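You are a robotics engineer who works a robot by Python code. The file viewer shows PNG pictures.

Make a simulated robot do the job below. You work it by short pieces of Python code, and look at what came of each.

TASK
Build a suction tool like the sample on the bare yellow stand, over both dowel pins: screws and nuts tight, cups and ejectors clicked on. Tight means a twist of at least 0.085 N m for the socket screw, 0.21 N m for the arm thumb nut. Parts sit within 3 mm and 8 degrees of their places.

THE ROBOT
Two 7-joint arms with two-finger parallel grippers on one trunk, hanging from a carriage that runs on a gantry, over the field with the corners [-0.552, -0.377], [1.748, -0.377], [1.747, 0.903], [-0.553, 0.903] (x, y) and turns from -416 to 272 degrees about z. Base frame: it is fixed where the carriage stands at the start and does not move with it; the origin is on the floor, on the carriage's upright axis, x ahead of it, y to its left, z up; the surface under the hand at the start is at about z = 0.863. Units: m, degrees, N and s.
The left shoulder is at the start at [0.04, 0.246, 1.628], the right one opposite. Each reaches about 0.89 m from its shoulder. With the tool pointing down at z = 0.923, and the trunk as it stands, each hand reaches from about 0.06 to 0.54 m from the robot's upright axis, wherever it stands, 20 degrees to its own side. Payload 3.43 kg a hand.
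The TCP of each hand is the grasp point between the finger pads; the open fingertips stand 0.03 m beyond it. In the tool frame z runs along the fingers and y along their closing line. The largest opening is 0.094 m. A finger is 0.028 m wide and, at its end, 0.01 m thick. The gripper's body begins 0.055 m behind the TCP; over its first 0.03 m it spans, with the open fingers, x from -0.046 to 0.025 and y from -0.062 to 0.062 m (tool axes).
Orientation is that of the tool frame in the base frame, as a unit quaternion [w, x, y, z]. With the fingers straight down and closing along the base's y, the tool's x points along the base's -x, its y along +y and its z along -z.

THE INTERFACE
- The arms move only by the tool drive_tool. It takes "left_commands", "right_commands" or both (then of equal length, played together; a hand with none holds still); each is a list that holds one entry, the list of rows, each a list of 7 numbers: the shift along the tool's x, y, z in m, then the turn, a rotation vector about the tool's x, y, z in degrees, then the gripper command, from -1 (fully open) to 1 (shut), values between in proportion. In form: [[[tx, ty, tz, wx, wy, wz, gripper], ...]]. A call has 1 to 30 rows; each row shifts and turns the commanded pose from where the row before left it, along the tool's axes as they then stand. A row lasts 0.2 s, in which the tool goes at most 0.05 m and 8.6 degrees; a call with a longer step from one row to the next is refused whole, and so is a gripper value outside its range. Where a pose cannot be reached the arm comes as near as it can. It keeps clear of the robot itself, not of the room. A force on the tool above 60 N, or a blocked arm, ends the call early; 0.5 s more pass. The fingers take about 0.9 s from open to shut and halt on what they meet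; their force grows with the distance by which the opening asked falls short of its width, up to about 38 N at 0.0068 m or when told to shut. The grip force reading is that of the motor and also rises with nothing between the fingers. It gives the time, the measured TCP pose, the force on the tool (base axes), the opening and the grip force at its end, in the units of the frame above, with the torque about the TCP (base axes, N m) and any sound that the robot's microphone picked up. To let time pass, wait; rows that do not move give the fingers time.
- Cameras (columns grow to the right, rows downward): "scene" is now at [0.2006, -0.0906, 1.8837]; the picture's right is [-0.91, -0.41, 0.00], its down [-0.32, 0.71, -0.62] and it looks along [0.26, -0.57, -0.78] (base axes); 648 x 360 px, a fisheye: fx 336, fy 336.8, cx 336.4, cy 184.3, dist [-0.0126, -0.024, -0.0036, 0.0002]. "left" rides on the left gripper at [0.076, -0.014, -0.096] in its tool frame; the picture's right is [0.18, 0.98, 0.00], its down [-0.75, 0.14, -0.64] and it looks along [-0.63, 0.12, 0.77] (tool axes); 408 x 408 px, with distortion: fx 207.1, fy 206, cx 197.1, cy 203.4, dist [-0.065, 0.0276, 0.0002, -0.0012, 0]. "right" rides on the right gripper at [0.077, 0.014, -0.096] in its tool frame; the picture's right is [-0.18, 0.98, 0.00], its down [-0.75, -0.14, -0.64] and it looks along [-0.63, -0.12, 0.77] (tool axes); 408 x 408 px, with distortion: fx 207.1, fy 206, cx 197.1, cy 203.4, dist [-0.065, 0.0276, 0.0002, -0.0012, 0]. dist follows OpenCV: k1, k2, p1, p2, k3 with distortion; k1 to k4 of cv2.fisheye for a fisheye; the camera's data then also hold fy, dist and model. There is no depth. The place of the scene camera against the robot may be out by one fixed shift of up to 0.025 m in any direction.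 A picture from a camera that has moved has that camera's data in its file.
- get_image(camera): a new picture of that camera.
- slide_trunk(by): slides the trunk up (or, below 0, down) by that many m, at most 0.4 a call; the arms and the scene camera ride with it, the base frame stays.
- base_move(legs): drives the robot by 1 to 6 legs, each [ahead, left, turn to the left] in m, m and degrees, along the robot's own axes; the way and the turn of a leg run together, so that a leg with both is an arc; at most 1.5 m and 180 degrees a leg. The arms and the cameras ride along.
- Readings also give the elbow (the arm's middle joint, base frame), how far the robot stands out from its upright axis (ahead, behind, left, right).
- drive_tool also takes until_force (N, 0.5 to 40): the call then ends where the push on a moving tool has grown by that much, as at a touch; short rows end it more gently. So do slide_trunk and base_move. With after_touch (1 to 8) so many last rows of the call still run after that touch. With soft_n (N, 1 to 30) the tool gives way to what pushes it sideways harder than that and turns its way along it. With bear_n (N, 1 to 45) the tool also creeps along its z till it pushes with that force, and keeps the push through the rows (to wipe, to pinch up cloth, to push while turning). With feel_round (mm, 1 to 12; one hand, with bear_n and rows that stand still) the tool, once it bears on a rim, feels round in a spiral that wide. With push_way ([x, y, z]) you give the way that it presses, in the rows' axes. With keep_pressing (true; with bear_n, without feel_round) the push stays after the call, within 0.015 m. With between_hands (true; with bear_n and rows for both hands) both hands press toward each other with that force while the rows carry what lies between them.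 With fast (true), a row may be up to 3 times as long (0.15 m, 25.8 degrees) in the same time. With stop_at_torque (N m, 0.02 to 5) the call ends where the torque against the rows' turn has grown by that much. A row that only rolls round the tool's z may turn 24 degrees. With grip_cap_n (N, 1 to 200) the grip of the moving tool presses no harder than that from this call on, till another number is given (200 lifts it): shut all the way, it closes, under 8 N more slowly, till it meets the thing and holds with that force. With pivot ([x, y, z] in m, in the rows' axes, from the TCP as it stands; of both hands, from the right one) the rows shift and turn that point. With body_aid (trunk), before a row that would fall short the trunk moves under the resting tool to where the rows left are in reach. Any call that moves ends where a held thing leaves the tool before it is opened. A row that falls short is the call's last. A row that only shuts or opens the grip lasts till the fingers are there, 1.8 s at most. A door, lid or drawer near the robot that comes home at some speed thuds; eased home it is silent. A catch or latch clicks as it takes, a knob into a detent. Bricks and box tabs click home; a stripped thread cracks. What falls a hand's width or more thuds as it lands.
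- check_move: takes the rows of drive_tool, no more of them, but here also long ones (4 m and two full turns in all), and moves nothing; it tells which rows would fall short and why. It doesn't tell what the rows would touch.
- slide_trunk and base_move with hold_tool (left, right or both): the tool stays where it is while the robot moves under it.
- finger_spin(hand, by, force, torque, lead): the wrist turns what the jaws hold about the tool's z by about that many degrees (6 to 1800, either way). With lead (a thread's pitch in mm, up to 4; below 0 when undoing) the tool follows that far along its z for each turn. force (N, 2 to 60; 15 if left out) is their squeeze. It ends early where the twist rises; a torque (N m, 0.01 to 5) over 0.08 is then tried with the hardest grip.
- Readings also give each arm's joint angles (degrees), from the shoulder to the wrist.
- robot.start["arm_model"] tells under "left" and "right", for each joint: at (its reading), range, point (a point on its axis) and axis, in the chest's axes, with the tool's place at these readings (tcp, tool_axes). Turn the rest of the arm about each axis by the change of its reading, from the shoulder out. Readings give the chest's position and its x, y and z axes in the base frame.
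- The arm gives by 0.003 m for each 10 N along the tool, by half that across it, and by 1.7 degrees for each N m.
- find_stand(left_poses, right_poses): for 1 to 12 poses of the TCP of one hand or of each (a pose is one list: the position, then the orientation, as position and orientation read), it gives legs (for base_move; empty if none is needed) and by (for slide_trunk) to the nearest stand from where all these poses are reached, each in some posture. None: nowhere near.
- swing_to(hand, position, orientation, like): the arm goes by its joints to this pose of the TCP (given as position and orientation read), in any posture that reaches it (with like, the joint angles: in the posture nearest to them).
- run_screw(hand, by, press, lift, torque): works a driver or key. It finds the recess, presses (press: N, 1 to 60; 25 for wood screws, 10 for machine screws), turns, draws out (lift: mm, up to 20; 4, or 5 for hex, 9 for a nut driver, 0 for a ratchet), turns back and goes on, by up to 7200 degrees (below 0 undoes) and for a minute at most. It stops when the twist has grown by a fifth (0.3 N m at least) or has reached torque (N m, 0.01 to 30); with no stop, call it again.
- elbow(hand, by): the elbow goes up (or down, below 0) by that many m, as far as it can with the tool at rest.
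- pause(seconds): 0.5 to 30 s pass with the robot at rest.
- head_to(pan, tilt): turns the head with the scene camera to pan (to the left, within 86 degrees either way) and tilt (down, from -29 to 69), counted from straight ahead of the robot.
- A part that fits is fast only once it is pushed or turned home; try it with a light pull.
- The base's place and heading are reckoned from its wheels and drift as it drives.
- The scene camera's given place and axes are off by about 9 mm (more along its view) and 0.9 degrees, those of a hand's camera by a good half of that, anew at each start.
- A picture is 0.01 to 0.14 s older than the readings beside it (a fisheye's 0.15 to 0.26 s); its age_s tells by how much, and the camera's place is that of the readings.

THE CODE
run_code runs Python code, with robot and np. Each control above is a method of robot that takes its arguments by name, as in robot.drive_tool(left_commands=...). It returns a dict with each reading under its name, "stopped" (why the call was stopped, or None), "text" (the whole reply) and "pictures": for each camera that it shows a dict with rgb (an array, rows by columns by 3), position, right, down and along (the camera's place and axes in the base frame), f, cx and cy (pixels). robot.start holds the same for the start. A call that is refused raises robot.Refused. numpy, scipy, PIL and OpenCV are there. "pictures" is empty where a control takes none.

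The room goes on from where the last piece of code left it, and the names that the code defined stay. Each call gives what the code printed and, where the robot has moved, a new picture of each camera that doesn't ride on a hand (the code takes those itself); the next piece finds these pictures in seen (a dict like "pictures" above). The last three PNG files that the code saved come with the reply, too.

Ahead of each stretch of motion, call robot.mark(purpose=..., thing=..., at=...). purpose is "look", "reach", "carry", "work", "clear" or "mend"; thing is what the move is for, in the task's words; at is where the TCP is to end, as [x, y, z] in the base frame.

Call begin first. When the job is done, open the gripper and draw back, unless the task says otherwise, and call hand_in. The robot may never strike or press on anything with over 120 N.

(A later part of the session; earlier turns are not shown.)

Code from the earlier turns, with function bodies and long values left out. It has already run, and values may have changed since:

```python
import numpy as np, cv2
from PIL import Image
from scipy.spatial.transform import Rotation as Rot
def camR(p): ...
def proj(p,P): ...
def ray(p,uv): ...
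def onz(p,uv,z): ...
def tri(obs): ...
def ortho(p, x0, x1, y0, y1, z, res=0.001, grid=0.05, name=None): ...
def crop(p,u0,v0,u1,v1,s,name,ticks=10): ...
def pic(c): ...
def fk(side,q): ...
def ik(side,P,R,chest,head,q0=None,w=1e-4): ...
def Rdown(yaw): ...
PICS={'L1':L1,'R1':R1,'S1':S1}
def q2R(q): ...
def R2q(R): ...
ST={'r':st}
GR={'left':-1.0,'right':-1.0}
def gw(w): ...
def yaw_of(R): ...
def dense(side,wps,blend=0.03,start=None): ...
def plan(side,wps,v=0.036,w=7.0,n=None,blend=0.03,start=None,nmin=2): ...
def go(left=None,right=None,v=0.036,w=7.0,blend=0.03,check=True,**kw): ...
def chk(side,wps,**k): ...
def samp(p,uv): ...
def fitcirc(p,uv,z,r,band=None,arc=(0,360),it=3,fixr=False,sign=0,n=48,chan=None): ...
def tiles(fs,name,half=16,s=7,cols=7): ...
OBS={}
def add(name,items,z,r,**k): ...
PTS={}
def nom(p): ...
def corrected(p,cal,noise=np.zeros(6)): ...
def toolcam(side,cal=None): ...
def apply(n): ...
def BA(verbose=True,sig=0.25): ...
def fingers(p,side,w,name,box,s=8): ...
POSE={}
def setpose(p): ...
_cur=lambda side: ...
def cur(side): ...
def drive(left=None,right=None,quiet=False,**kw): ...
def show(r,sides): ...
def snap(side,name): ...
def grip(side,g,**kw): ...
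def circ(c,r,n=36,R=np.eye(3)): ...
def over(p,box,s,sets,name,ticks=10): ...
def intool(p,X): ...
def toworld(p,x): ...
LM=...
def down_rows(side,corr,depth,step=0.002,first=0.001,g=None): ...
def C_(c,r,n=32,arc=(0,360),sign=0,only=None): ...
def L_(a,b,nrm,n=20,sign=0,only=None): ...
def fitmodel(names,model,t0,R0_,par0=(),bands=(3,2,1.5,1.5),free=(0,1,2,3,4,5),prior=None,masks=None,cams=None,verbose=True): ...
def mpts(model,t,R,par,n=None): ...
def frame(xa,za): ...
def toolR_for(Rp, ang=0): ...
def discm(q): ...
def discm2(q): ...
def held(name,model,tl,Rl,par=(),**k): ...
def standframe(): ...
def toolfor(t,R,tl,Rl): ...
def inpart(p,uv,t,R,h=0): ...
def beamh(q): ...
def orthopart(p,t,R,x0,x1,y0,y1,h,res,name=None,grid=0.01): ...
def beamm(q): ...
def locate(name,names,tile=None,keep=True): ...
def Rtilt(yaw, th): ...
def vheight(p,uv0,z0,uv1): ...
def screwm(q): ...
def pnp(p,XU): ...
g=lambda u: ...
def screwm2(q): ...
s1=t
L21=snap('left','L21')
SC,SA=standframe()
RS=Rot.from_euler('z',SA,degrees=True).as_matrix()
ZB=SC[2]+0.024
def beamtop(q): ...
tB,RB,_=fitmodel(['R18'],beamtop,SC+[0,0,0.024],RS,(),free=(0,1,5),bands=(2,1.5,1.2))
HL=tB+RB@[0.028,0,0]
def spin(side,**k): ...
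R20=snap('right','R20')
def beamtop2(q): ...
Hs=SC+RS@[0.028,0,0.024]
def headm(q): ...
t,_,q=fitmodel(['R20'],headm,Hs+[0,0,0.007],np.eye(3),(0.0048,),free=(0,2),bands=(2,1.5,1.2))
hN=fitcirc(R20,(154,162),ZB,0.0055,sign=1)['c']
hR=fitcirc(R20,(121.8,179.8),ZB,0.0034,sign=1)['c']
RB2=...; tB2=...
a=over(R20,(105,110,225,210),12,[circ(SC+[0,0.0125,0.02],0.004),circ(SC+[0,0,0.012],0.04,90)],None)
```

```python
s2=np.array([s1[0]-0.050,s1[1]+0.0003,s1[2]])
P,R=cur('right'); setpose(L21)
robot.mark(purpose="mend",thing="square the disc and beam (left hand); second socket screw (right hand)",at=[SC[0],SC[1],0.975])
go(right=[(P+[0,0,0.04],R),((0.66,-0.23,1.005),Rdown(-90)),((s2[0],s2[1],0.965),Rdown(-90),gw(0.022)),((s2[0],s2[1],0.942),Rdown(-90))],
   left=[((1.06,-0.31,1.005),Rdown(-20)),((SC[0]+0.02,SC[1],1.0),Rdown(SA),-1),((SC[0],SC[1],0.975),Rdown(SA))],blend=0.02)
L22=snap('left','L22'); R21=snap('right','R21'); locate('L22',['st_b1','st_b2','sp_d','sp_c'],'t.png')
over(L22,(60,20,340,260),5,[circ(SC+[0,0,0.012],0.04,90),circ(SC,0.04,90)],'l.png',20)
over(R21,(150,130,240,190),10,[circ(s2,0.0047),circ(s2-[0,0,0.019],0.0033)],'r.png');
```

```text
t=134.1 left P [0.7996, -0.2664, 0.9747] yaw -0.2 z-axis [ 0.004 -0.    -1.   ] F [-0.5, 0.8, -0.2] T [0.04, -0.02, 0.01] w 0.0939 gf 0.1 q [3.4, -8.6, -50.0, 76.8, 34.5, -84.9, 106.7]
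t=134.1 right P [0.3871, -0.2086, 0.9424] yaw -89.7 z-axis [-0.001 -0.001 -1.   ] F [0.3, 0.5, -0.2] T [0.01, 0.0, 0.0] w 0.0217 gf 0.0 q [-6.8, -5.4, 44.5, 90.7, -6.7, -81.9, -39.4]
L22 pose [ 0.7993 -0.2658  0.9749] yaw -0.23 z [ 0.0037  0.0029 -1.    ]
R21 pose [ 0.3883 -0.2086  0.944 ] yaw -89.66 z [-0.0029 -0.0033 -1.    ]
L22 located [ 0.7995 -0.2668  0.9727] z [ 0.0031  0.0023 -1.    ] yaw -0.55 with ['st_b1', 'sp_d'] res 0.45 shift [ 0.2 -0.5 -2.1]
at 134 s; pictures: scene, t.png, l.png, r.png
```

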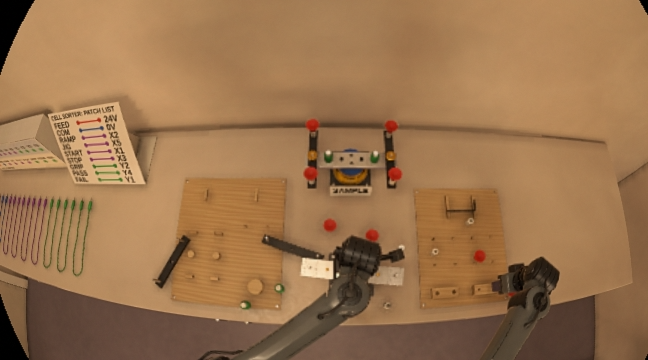

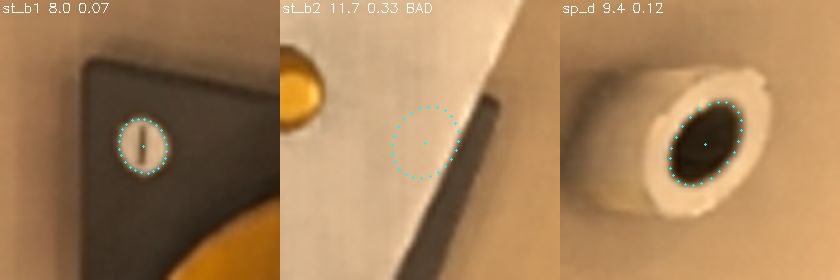

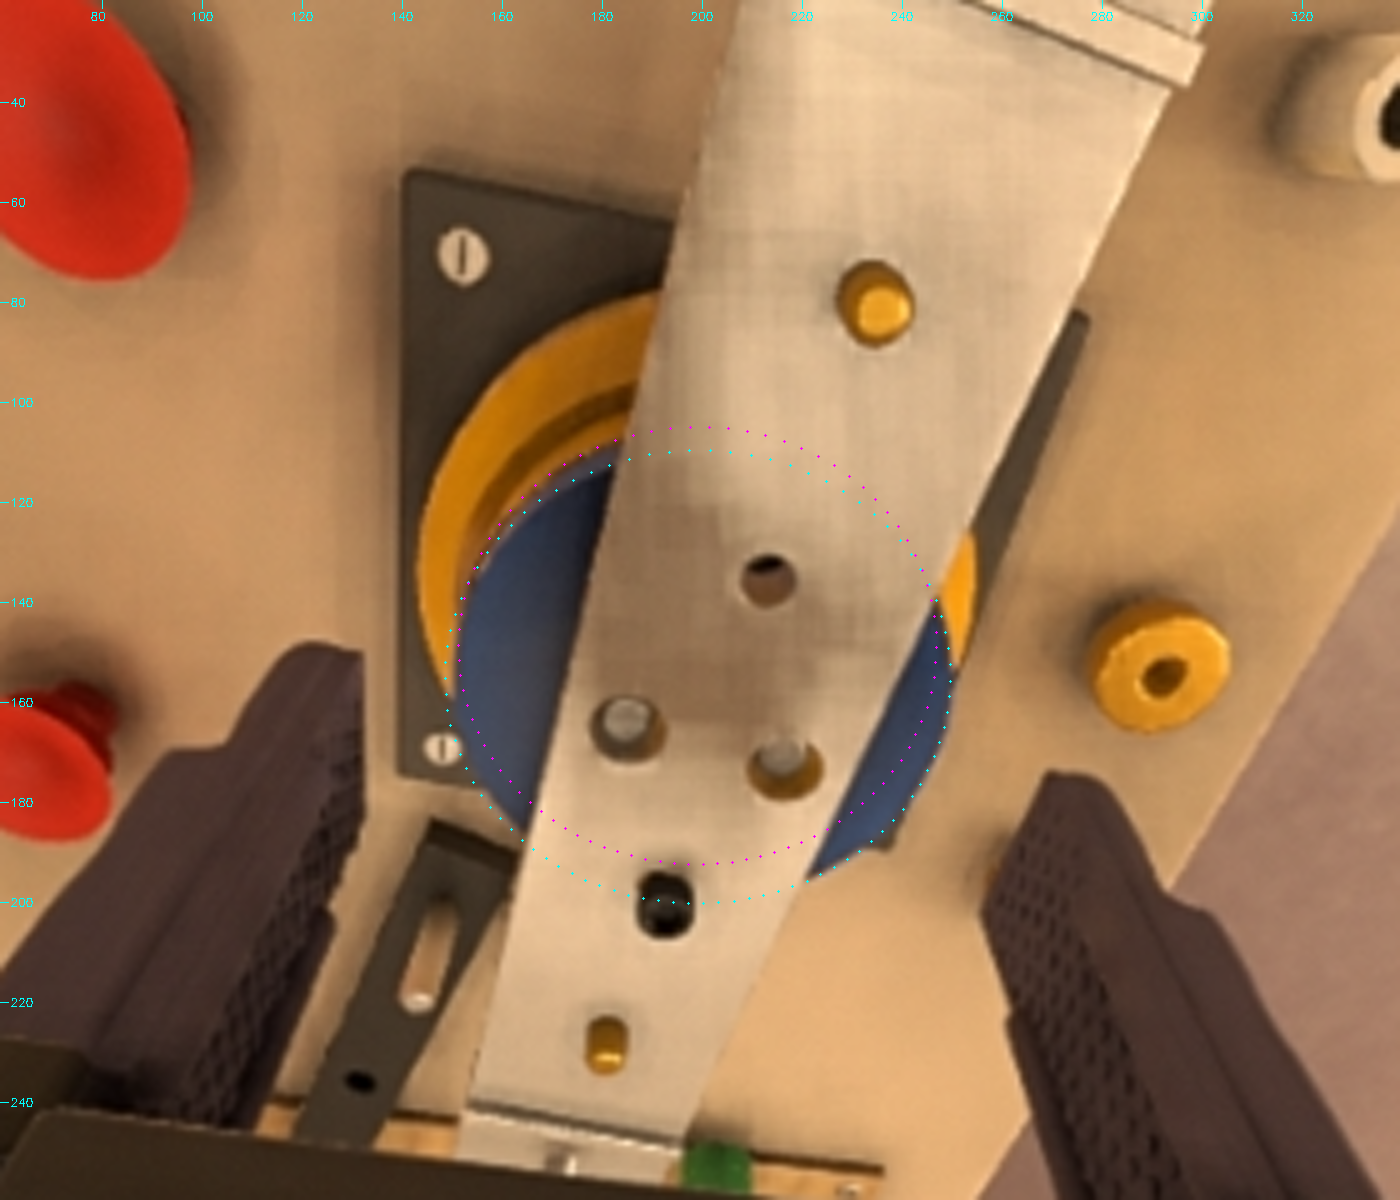

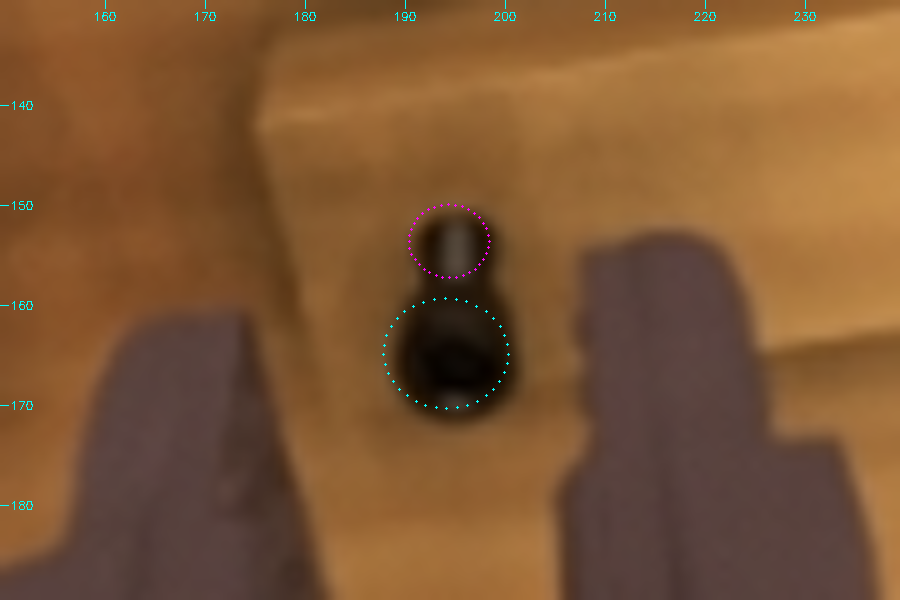

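```python
fs=add('st_b3',[('L22',(147.8,169.3))],0.8665,0.004,sign=-1,arc=(-170,30),fixr=True)
fs+=add('nut1',[('L22',(292.5,155)),('R20',(128,16.3))],0.873,0.0046,sign=1)
fs+=add('armA_h',[('L22',(131.6,235.8)),('R18',(310,162.7))],0.874,0.0045,sign=1)
fs+=add('bm_s',[('L22',(213.3,135.5)),('R20',(121.8,179.8))],ZB,0.0035,sign=1)
fs+=add('bm_n',[('L22',(216.6,173)),('R20',(154,162))],ZB,0.0055,sign=1)
fs+=add('cup790',[('L22',(69,40))],0.887,0.0177,chan=(-.5,1,.5),arc=(-90,90))
tiles(fs,'t.png',half=20,s=6,cols=5)
BA(verbose=['st_b1','st_b3','nut1','armA_h','bm_s','bm_n','sp_d','cup790','st_sR','st_sL']); setpose(L22)
SC,SA=standframe(); RS=Rot.from_euler('z',SA,degrees=True).as_matrix(); ZB=SC[2]+0.024; print(SC,SA)
def headm2(q): return [C_((0,0,0),q[0],20,(170,310),1,('R20',)),C_((0,0,-q[1]),q[0],16,(50,170),1,('R20',)),C_((0,0,0),q[0],20,(-80,80),1,('L22',)),C_((0,0,-q[1]),q[0],16,(100,260),1,('L22',))]
t,_,q=fitmodel(['R20','L22'],headm2,SC+[0.028,0,0.031],np.eye(3),(0.0047,0.006),free=(0,1,2),bands=(2,1.5,1.2)); print('head top - stand',(t-SC)*1000)
def disctop(q): return [C_((0,0,0),0.0402,30,(-100,-45),(1,0,-1),('L22',)),C_((0,0,0),0.0402,20,(50,100),(1,0,-1),('L22',)),C_((0,0,-0.012),0.0402,30,(50,130),(1,0,-1),('R20',))]
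t,_,q=fitmodel(['R20','L22'],disctop,SC+[0,0.001,0.012],np.eye(3),(),free=(0,1),bands=(2,1.5,1.2)); print('disc - stand',(t-SC)*1000); print(L22['TP'],yaw_of(L22['TR']))
```

```text
left [-0.8 -4.1 -1.5] [0.12 0.27 0.26] +- [0.4 0.4 0.5] [0.12 0.1  0.07]
right [ 1.7  0.1 -3. ] [-0.3  -0.09 -0.02] +- [0.3 0.4 0.5] [0.1  0.07 0.05]
scene [-0.  0.  0.] [ 0. -0. -0.] +- [20. 20. 20.] [0.69 0.69 0.69]
st_sR [ 0.7703 -0.2666  0.9083] [0.2 0.3 0.6] {'R3': 0.07, 'R4': 0.12, 'R7': 0.04, 'R5': 0.11, 'R6': 0.09, 'R8': 0.02, 'R9': 0.13, 'R12': 0.08, 'L8': 0.1}
st_sL [ 0.8263 -0.2666  0.9083] [0.2 0.3 0.6] {'R3': 0.06, 'R7': 0.06, 'R8': 0.03, 'R9': 0.04, 'R12': 0.12, 'R13': 0.12, 'L8': 0.17}
st_b1 [ 0.7492 -0.3155  0.8668] [0.3 0.3 0.7] {'R3': 0.16, 'R4': 0.03, 'R5': 0.14, 'R6': 0.04, 'R10': 0.2, 'L22': 0.29}
cup790 [ 0.7414 -0.37    0.8867] [0.3 1.  1.6] {'R4': 0.05, 'L22': 0.03}
st_b3 [ 0.8471 -0.3153  0.8672] [0.3 0.4 0.8] {'R7': 0.06, 'R8': 0.05, 'R12': 0.12, 'L22': 0.09}
armA_h [ 0.9584 -0.3342  0.8744] [0.4 0.3 0.7] {'L11': 0.12, 'L1': 0.02, 'L22': 0.15, 'R18': 0.03}
sp_d [ 0.7031 -0.1797  0.8841] [0.3 0.3 0.6] {'L13': 0.33, 'R3': 0.14, 'R20': 0.05, 'L22': 0.12}
nut1 [ 0.7982 -0.167   0.8724] [0.3 0.3 0.8] {'L22': 0.12, 'R20': 0.07}
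bm_s [ 0.7709 -0.262   0.9321] [0.3 0.3 0.6] {'L22': 0.05, 'R20': 0.05}
bm_n [ 0.7999 -0.2525  0.932 ] [0.3 0.3 0.6] {'L22': 0.06, 'R20': 0.06}
{'R20': [-0.5, 0.5, -0.1], 'R3': [-0.4, 0.3, 0.1], 'R4': [0.1, 0.8, 0.6], 'R5': [0.6, -0.1, 0.3], 'R6': [0.6, -0.2, -0.1], 'R7': [-0.4, 0.3, -0.4], 'R8': [0.2, 0.2, 0.3], 'R9': [0.9, -0.4, -0.3]}
[ 0.7983 -0.2666  0.9083] 0.05511373076440471
fit t [ 0.8263 -0.267   0.9401] x-axis [1. 0. 0.] z-axis [0. 0. 1.] ang 0.00 par [0.0044 0.0069] rms 0.18 sd [0.07 0.06 0.21 0.1  0.39]
head top - stand [27.9926 -0.3687 31.7566]
fit t [ 0.7978 -0.266   0.9203] x-axis [1. 0. 0.] z-axis [0. 0. 1.] ang 0.00 par [] rms 0.41 sd [0.11 0.05]
disc - stand [-0.5062  0.6173 12.    ]
[ 0.7994 -0.2664  0.974 ] -0.28808272367670895
at 134 s; pictures: t.png
```

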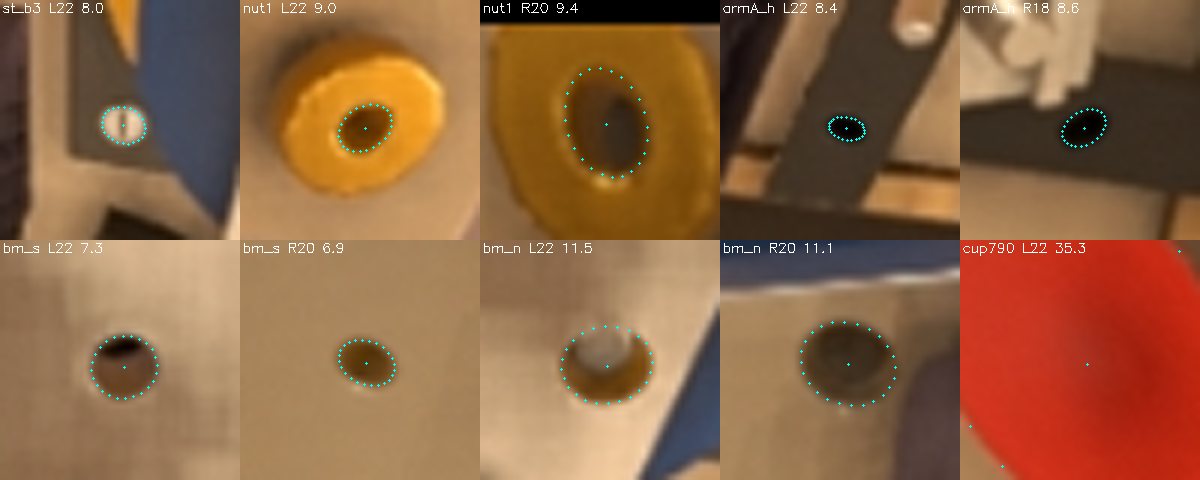

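```python
OBS.pop('bm_s'); OBS.pop('bm_n')
def headfit(name,t0):
    m=lambda q:[C_((0,0,0),0.0047,24,(165,375),1)]
    return fitmodel([name],m,np.array(t0),np.eye(3),(),free=(0,1),bands=(2,1.5,1.2),verbose=False)[0]
ZS=0.9036+0.0007
print('screw 1 again',headfit('R17',(s1[0],s1[1],ZS)))
setpose(R21); s2=headfit('R21',(s2[0],s2[1],ZS)); print(s2)
robot.mark(purpose="mend",thing="square the disc on the stand",at=[SC[0],SC[1],0.9345])
go(left=[((SC[0],SC[1],0.955),Rdown(0)),((SC[0],SC[1],0.9345),Rdown(0))],right=[((s2[0],s2[1],0.937),Rdown(-90)),((s2[0],s2[1],0.9295),Rdown(-90))],v=0.012,blend=0.008)
L23=snap('left','L23'); locate('L23',['st_b1','sp_d','st_b3']); R22=snap('right','R22')
over(L23,(110,60,310,240),6,[circ(SC+[0,0,0.012],0.04,90),circ(SC,0.04,90)],'l.png',20)
s2=headfit('R22',s2); print(s2,intool(R22,s2))
over(R22,(150,140,240,200),10,[circ(s2,0.0047),circ(s2-[0,0,0.019],0.0033)],'r.png');
```

```text
screw 1 again [ 0.4381 -0.2063  0.9043]
[ 0.3888 -0.2073  0.9043]
t=136.1 left P [0.7971, -0.2671, 0.9342] yaw 0.2 z-axis [-0.004 -0.006 -1.   ] F [-0.5, -0.1, -0.7] T [0.02, 0.02, -0.05] w 0.0939 gf 0.0 q [3.3, -8.9, -46.5, 70.3, 19.2, -78.1, 119.2]
t=136.1 right P [0.3879, -0.207, 0.929] yaw -90.2 z-axis [ 0.     0.006 -1.   ] F [0.8, -0.1, 0.3] T [-0.02, 0.02, 0.02] w 0.0217 gf 0.1 q [-6.7, -4.5, 43.8, 87.8, -6.1, -79.9, -38.7]
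L23 pose [ 0.7978 -0.2664  0.9351] yaw 0.01 z [-0.0033 -0.0059 -1.    ]
L23 located [ 0.7979 -0.2671  0.9345] z [-0.0026 -0.007  -1.    ] yaw 0.12 with ['st_b1', 'sp_d', 'st_b3'] res 0.1 shift [ 0.1 -0.8 -0.6]
R22 pose [ 0.3879 -0.206   0.9281] yaw -90.06 z [-0.0004  0.0062 -1.    ]
[ 0.3883 -0.2053  0.9043] [0.0006 0.0004 0.0238]
at 136 s; pictures: scene, l.png, r.png
```

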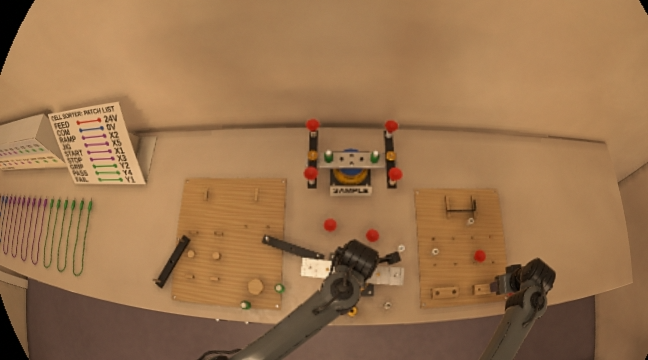

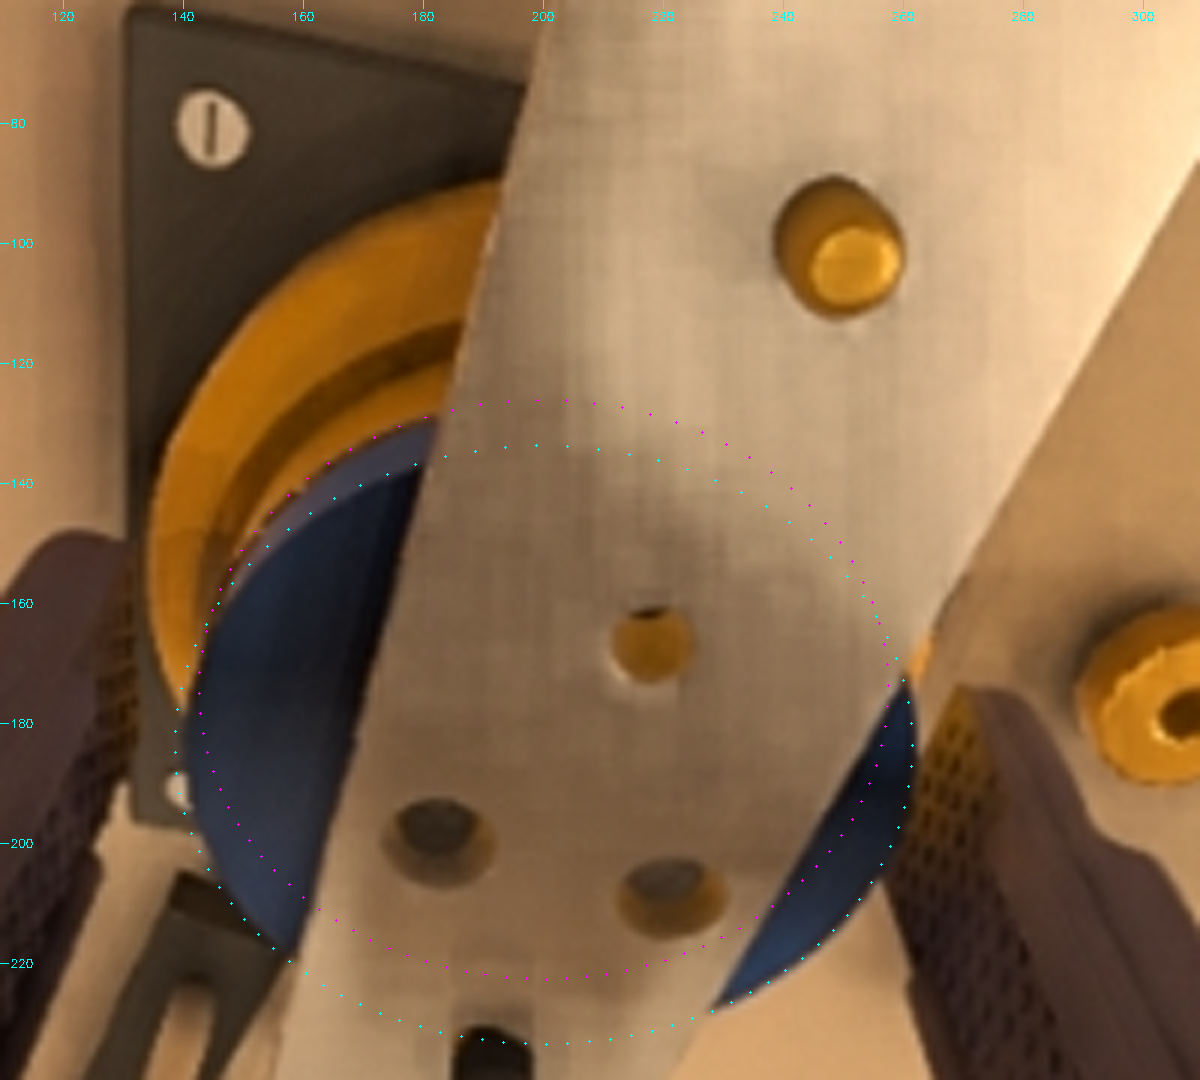

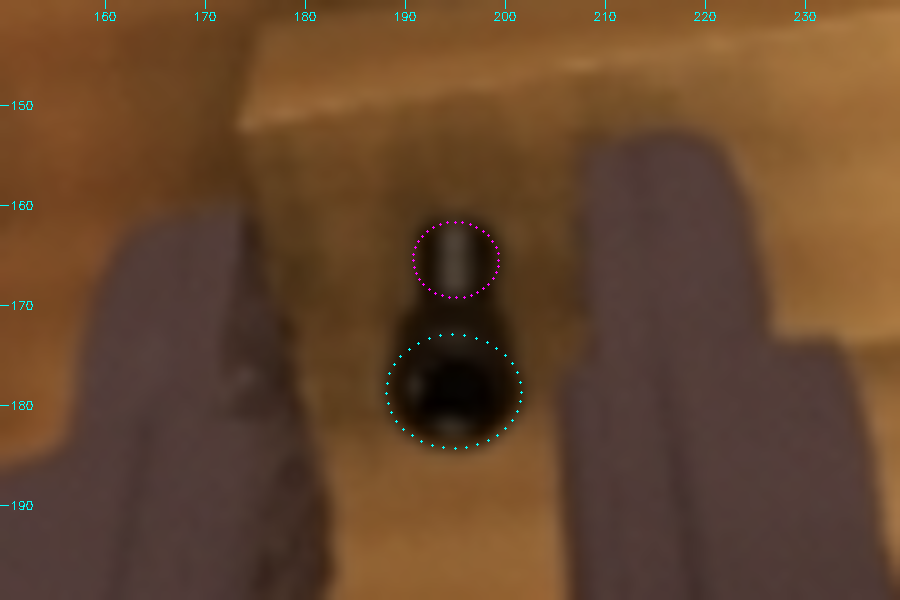

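```python
P,R=cur('left')
grip('left',gw(0.07),grip_cap_n=18)
L24=snap('left','L24'); POSE['left']=(P,R)
grip('left',gw(0.09),quiet=True); POSE['left']=(P,R)
robot.mark(purpose="mend",thing="square the beam on the stand",at=[SC[0],SC[1],0.9555])
go(left=[((SC[0],SC[1],0.9555),Rdown(0))],v=0.012,quiet=True)
L25=snap('left','L25'); locate('L25',['st_b1','sp_d','st_b3'])
over(L25,(110,60,310,240),6,[circ(SC+[0,0,0.012],0.04,90),circ(SC,0.04,90)],'l.png',20);
```

```text
t=137.4 left P [0.7982, -0.2665, 0.9337] yaw 0.2 z-axis [-0.004 -0.006 -1.   ] F [0.2, 0.3, -0.3] T [0.04, 0.02, 0.01] w 0.0802 gf 15.0 q [3.3, -8.9, -46.4, 70.4, 19.3, -78.1, 119.1]
L24 pose [ 0.7983 -0.2675  0.9349] yaw 0.16 z [-0.0027 -0.0062 -1.    ]
L25 pose [ 0.7977 -0.2664  0.9552] yaw 0.10 z [-0.0037  0.0027 -1.    ]
L25 located [ 0.799  -0.2671  0.9555] z [-0.0028  0.0022 -1.    ] yaw 0.10 with ['st_b1'] res 0.05 shift [ 1.2 -0.7  0.3]
at 139 s; pictures: scene, l.png
```

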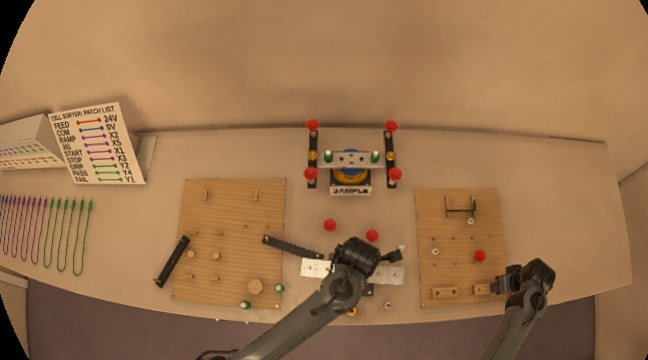

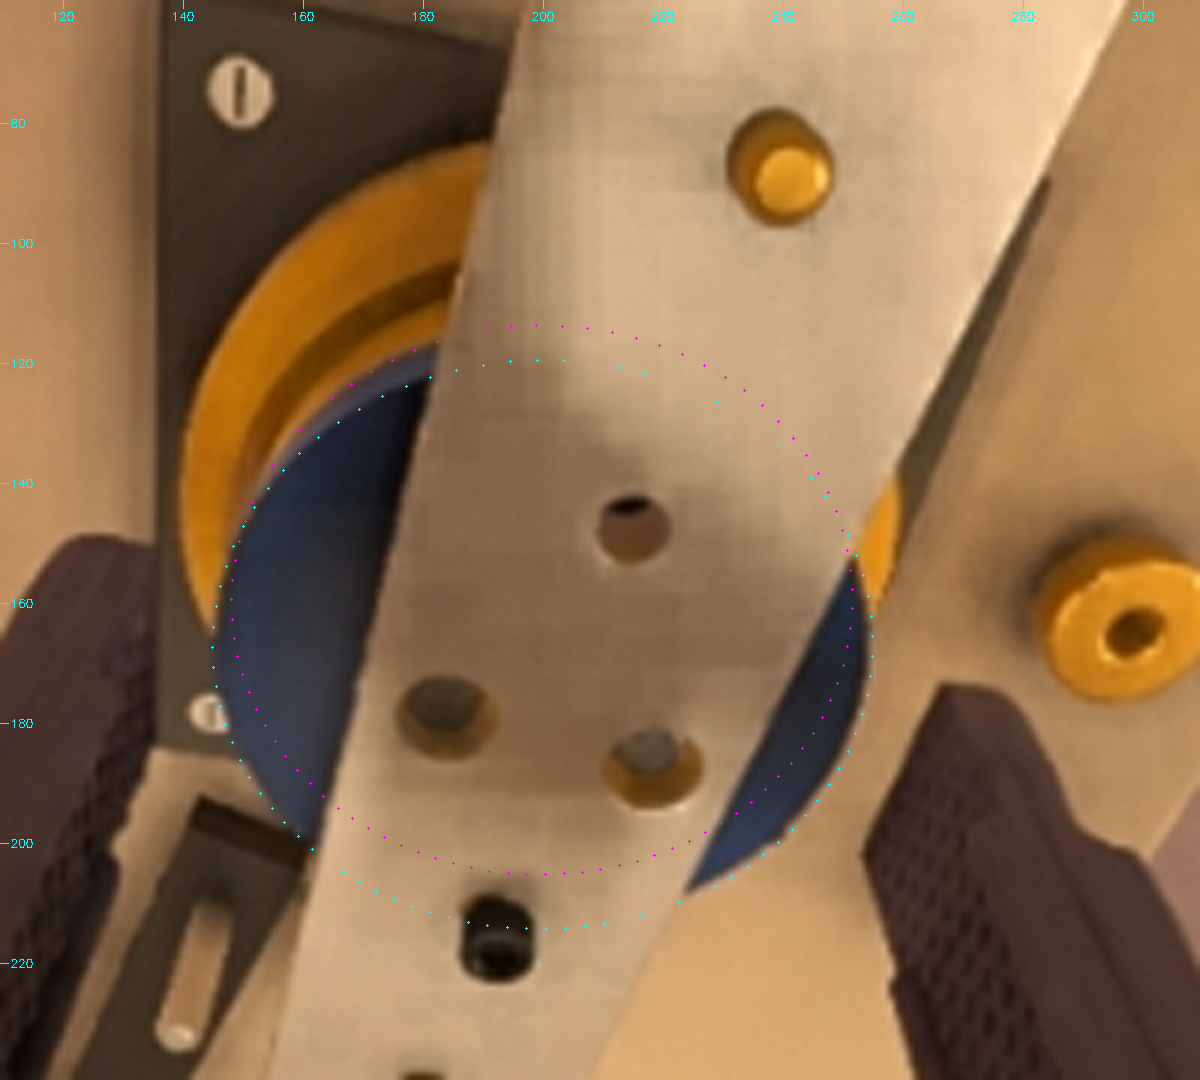

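```python
P,R=cur('left')
drive(left=[[0,0,0,0,0,0,gw(0.06)],[0,0,0,0,0,0,gw(0.05)],[0,0,0,0,0,0,1.0]],grip_cap_n=25)
L26=snap('left','L26'); locate('L26',['st_b1','sp_d','st_b2'])
def beamm3(q): return [C_((0,0.0125,0),0.0056,sign=1),C_((0,-0.0125,0),0.0056,sign=1),C_((-0.028,0,0),0.0035,20,sign=1),L_((-0.088,-0.023,0),(-0.03,-0.023,0),(0,-1,0)),L_((-0.088,0.023,0),(-0.03,0.023,0),(0,1,0),sign=-1)]
tB,RB,_=fitmodel(['L26'],beamm3,SC+[0,0,0.024],np.eye(3),(),free=(0,1,5),bands=(4,2,1.5,1.2))
print('beam - stand',(tB-SC)*1000,'free hole - thread',(tB+RB@[-0.028,0,0]-PTS['st_sR'])*1000)
over(L26,(110,20,310,240),5,mpts(beamm3,tB,RB,())+[circ(SC+[0,0,0.012],0.04,90)],'l.png',20);
```

```text
t=141.3 left P [0.7982, -0.2657, 0.9541] yaw -0.0 z-axis [-0.004  0.002 -1.   ] F [-0.1, 0.3, -0.4] T [-0.11, 0.02, 0.01] w 0.0458 gf 23.9 q [3.1, -7.9, -47.6, 74.9, 20.5, -82.2, 118.5]
L26 pose [ 0.7973 -0.2653  0.9573] yaw -0.05 z [-0.0052  0.002  -1.    ]
L26 located [ 0.7984 -0.2665  0.9557] z [-0.0045  0.001  -1.    ] yaw -0.06 with ['st_b1', 'sp_d', 'st_b2'] res 0.21 shift [ 1.1 -1.1 -1.6]
fit t [ 0.7986 -0.2662  0.9323] x-axis [1.    0.002 0.   ] z-axis [0. 0. 1.] ang 0.12 par [] rms 0.31 sd [0.05 0.05 0.91]
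beam - stand [ 0.2436  0.3683 24.    ] free hole - thread [ 0.2617  0.2839 23.9772]
at 141 s; pictures: scene, l.png
```

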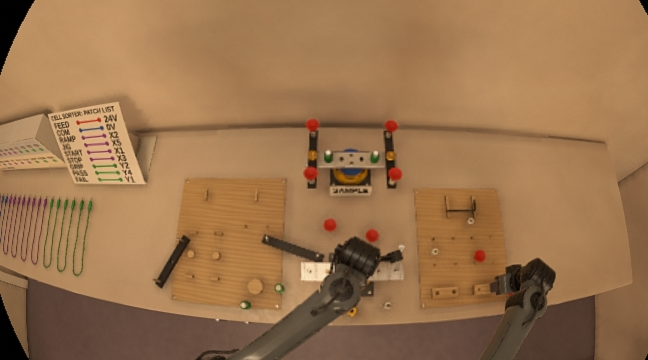

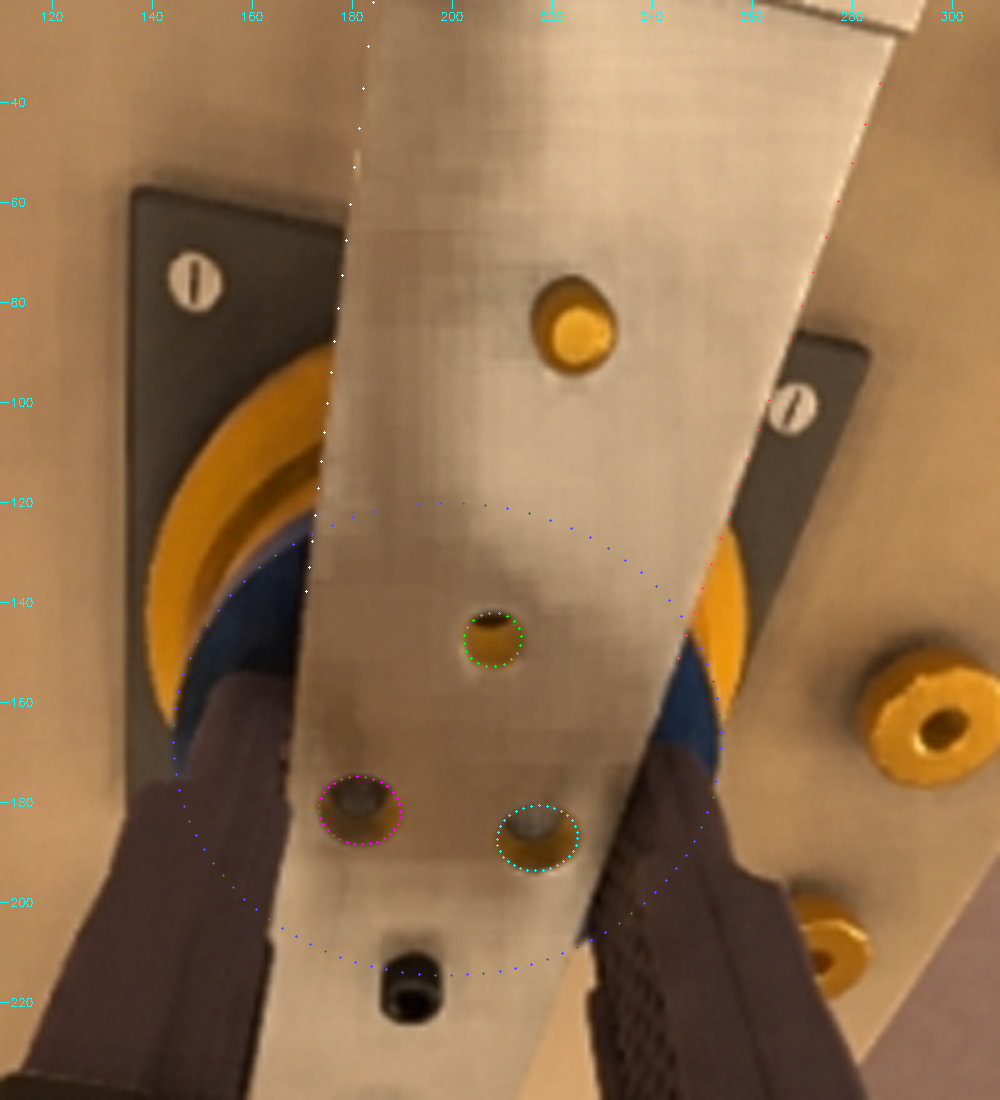

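```python
PL,RL=cur('left'); setpose(R22); P,R=cur('right')
hd=intool(R22,s2); tip=intool(R22,s2-[0,0,0.036]); hd[1]=tip[1]=0
robot.mark(purpose="clear",thing="beam (left hand); grip second socket screw (right hand)",at=[PL[0],PL[1],0.99])
drive(left=[[0,0,0,0,0,0,gw(0.06)]],right=[[0,0,0,0,0,0,1.0]],grip_cap_n=200); POSE['left']=(PL,RL); POSE['right']=(P,R)
HR=(tB+RB@[-0.028,0,0]+PTS['st_sR']+[0,0,0.024])/2
Rt=Rdown(-90); tgt=HR+[0,0,0.008]-Rt@tip
robot.mark(purpose="carry",thing="second socket screw",at=list(map(float,tgt)))
go(right=[(P+[0,0,0.055],R),((0.72,-0.222,1.012),Rt),(tgt+[0,0,0.008],Rt),(tgt,Rt)],left=[(PL+[0,0,0.045],RL),((1.09,-0.335,1.0),Rdown(-19),gw(0.044))],blend=0.025,v=0.034)
R23=snap('right','R23'); locate('R23',['st_b2','st_b4','sp_d','nut1'] if LM.update(nut1=(0.0046,1)) is None else [])
def beamtop(q): return [C_((0,0.0125,0),0.0056,sign=1),C_((-0.028,0,0),0.0035,10,(20,160),sign=1),L_((-0.085,-0.023,0),(-0.06,-0.023,0),(0,-1,0)),L_((0.045,-0.023,0),(0.085,-0.023,0),(0,-1,0),sign=-1)]
tB,RB,_=fitmodel(['R23'],beamtop,tB,RB,(),free=(0,1,5),bands=(2,1.5,1.2))
HR=tB+RB@[-0.028,0,0]
print('beam - stand',(tB-SC)*1000,'tip - hole',(toworld(R23,tip)-HR)*1000)
a=over(R23,(178,138,212,190),20,[circ(toworld(R23,hd),0.0047),circ(toworld(R23,tip),0.0028,20),circ(HR,0.0035,20)],None); b=crop(R23,178,138,212,190,20,None)
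Image.fromarray(np.hstack([a,np.clip(255*(b/255.)**0.6,0,255).astype(np.uint8)])).save('r.png')
```

```text
t=142.1 left P [0.7982, -0.2657, 0.9541] yaw 0.0 z-axis [-0.004  0.    -1.   ] F [-0.3, -0.1, -0.5] T [0.0, 0.0, 0.0] w 0.06 gf 0.1 q [3.2, -7.8, -47.6, 74.9, 20.5, -82.1, 118.5]
t=142.1 right P [0.3882, -0.207, 0.9289] yaw -90.2 z-axis [ 0.     0.006 -1.   ] F [-0.7, 0.0, 0.0] T [0.0, 0.0, 0.02] w 0.0086 gf 37.7 q [-6.7, -4.5, 43.8, 87.8, -6.1, -79.9, -38.7]
t=145.7 left P [1.0894, -0.3355, 1.0002] yaw -19.1 z-axis [ 0.002  0.002 -1.   ] F [-0.7, -0.9, 0.3] T [0.02, -0.01, -0.01] w 0.045 gf 0.1 q [-6.2, 0.7, -4.6, 97.5, 4.2, -91.3, 72.3]
t=145.7 right P [0.771, -0.2687, 1.0009] yaw -89.8 z-axis [ 0.    -0.008 -1.   ] F [0.5, 0.6, 0.1] T [0.02, 0.0, -0.02] w 0.0086 gf 37.5 q [-9.0, 5.6, -29.8, 101.9, 10.6, -91.0, 18.5]
R23 pose [ 0.7719 -0.269   1.0008] yaw -89.78 z [-0.0008 -0.0074 -1.    ]
R23 located [ 0.7718 -0.2686  1.0014] z [-0.0009 -0.0072 -1.    ] yaw -89.79 with ['st_b2', 'st_b4', 'sp_d'] res 0.06 shift [-0.1  0.3  0.7]
fit t [ 0.7988 -0.2657  0.9323] x-axis [1.     0.0025 0.    ] z-axis [0. 0. 1.] ang 0.14 par [] rms 0.15 sd [0.07 0.05 1.09]
beam - stand [ 0.423   0.8788 24.    ] tip - hole [ 1.0182 -2.9166  9.2682]
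at 146 s; pictures: scene, r.png
```

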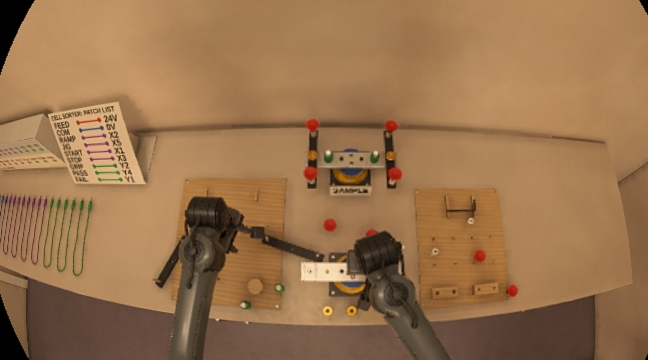

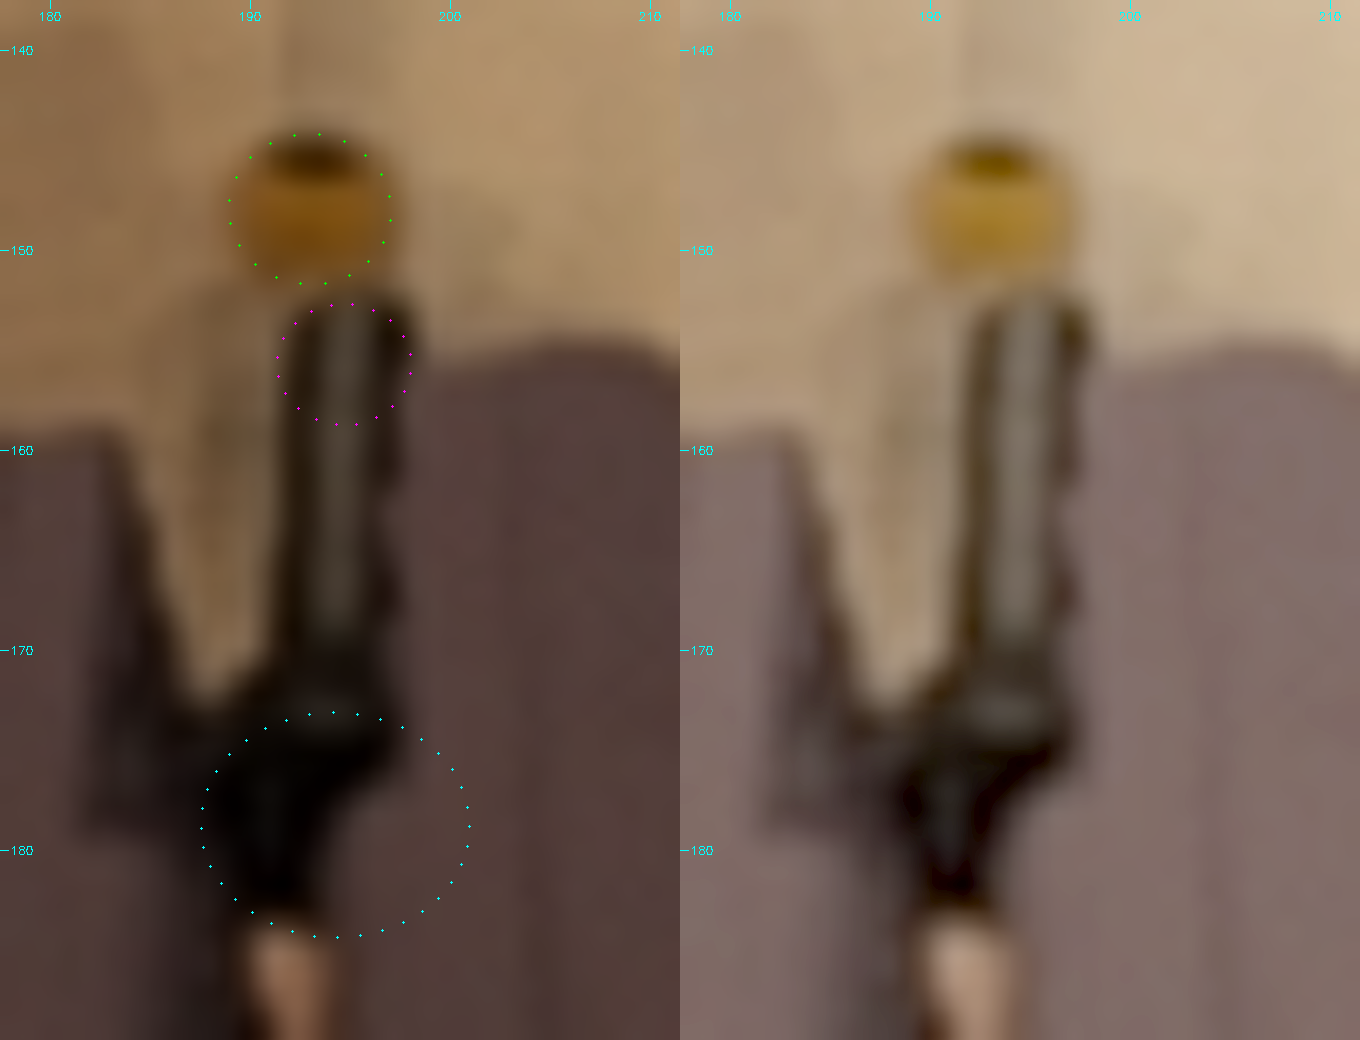

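```python
tip=tip+[0.0004,0.0003,0]
aim=HR+[-0.0001,-0.0003,0]
go(right=[(aim+[0,0,0.0025]-Rt@tip,Rt)],v=0.005)
R24=snap('right','R24'); locate('R24',['st_b2','st_b4','sp_d'])
e=toworld(R24,tip)-aim; print('tip - aim',e*1000)
robot.mark(purpose="work",thing="second socket screw into its hole",at=[HR[0],HR[1],0.966])
if np.hypot(e[0],e[1])<0.0015:
    r=drive(right=down_rows('right',-e,e[2]+0.0275,step=0.0025,first=0.001),until_force=5)
    R25=snap('right','R25'); locate('R25',['st_b2','st_b4','sp_d'])
    print('head top over beam',(toworld(R25,hd)-HR)*1000)
    a=over(R25,(170,150,220,200),16,[circ(toworld(R25,hd),0.0047),circ(HR,0.0035,20)],None)
    Image.fromarray(np.clip(255*(a/255.)**0.7,0,255).astype(np.uint8)).save('r.png')
```

```text
t=146.6 right P [0.7679, -0.2653, 0.9952] yaw -90.3 z-axis [ 0.     0.003 -1.   ] F [0.3, 0.1, -0.1] T [0.01, 0.0, 0.03] w 0.0086 gf 38.0 q [-9.4, 5.3, -29.3, 100.9, 10.7, -90.3, 18.4]
R24 pose [ 0.77   -0.2658  0.9942] yaw -90.17 z [-0.0007  0.0042 -1.    ]
R24 located [ 0.7703 -0.2661  0.9943] z [-0.0004  0.004  -1.    ] yaw -90.24 with ['st_b2', 'st_b4', 'sp_d'] res 0.13 shift [ 0.3 -0.2  0.1]
tip - aim [-0.1319  0.9923  2.1904]
t=150.0 right P [0.7706, -0.2674, 0.9666] yaw -90.3 z-axis [ 0.     0.003 -1.   ] F [-0.2, 0.3, 0.8] T [0.01, 0.0, -0.04] w 0.0086 gf 37.8 q [-9.3, 4.1, -28.3, 95.9, 10.2, -85.8, 17.8]
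  stopped: stopped in row 13 (right hand): the force on the tool changed by as much as was asked; the commanded pose now lies on the row's line, as far along as the tool got | ["stopped in row 13 (right hand): the force on the tool changed by as much as was asked; the commanded pose now lies on the row's line, as far along as the tool got"]
R25 pose [ 0.7713 -0.2671  0.966 ] yaw -90.21 z [ 0.0015  0.0018 -1.    ]
R25 located [ 0.7705 -0.2666  0.9666] z [ 0.0008  0.0021 -1.    ] yaw -90.24 with ['st_b2', 'st_b4', 'sp_d'] res 0.11 shift [-0.6  0.4  0.6]
head top over beam [-0.2164 -0.1924 10.4619]
at 150 s; pictures: scene, r.png
```

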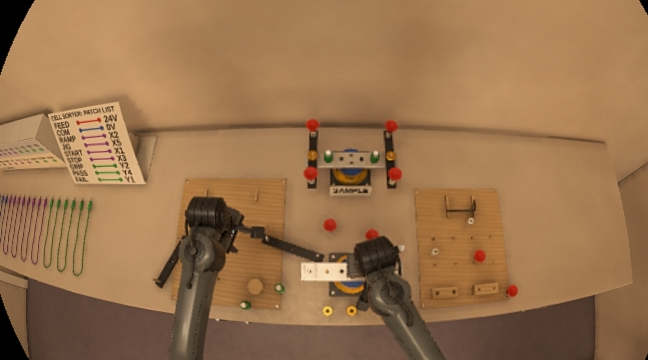

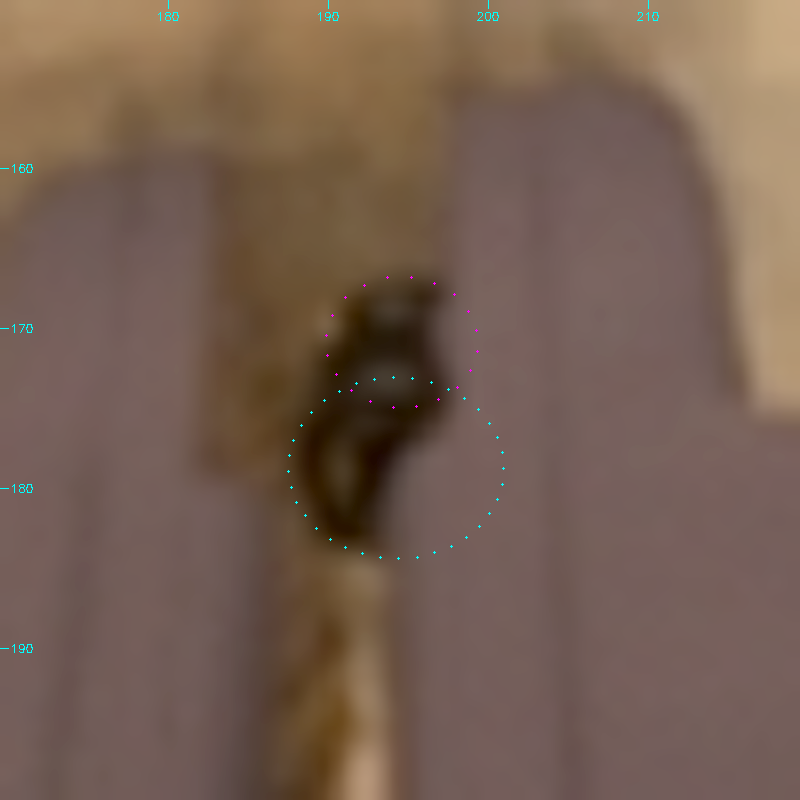

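```python
robot.mark(purpose="work",thing="second socket screw, run it in and tighten",at=[HR[0],HR[1],0.9655])
r=spin('right',by=1080,force=15,torque=0.14,lead=0.3)
R26=snap('right','R26'); locate('R26',['st_b2','st_b4','sp_d'])
def headz(name,H):
    m=lambda q:[C_((0,0,0),0.0046,20,(170,310),1)]
    t,_,q=fitmodel([name],m,H+[0,0,0.008],np.eye(3),(),free=(0,2),bands=(3,2,1.5,1.2),verbose=False); print('head top over beam',(t-H)*1000); return t
HRt=PTS['st_sR']+[0,0,0.024]; HLt=PTS['st_sL']+[0,0,0.024]
t=headz('R26',HRt)
tB,RB,_=fitmodel(['R26'],lambda q:[C_((0,0.0125,0),0.0056,sign=1),L_((-0.085,-0.023,0),(-0.06,-0.023,0),(0,-1,0)),L_((0.045,-0.023,0),(0.085,-0.023,0),(0,-1,0),sign=-1)],tB,RB,(),free=(0,1,5),bands=(3,2,1.5,1.2))
a=over(R26,(170,150,290,200),12,[circ(t,0.0046),circ(HRt,0.0046,20),circ(HLt+[0,0,0.0078],0.0046),circ(HLt,0.0046,20)],None)
Image.fromarray(np.clip(255*(a/255.)**0.7,0,255).astype(np.uint8)).save('r.png')
```

```text
t=208.4 right P [0.7693, -0.2668, 0.9641] yaw -201.6 z-axis [ 0.01  0.   -1.  ] F [-0.3, 0.4, 0.5] T [-0.01, 0.02, -0.02] w 0.0158 gf 0.0 q [-8.3, -0.1, -31.1, 93.1, 42.9, -84.3, 98.7]
  stopped: None | ['fingers rolled: 1010.0', 'strokes: 7']
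R26 pose [ 0.7685 -0.2669  0.9656] yaw -201.51 z [ 0.0079  0.0025 -1.    ]
no landmarks
head top over beam [-0.9457  0.      7.1176]
fit t [ 0.7979 -0.2661  0.9323] x-axis [0.9997 0.0258 0.    ] z-axis [0. 0. 1.] ang 1.48 par [] rms 0.25 sd [0.11 0.12 5.75]
at 208 s; pictures: scene, r.png
```

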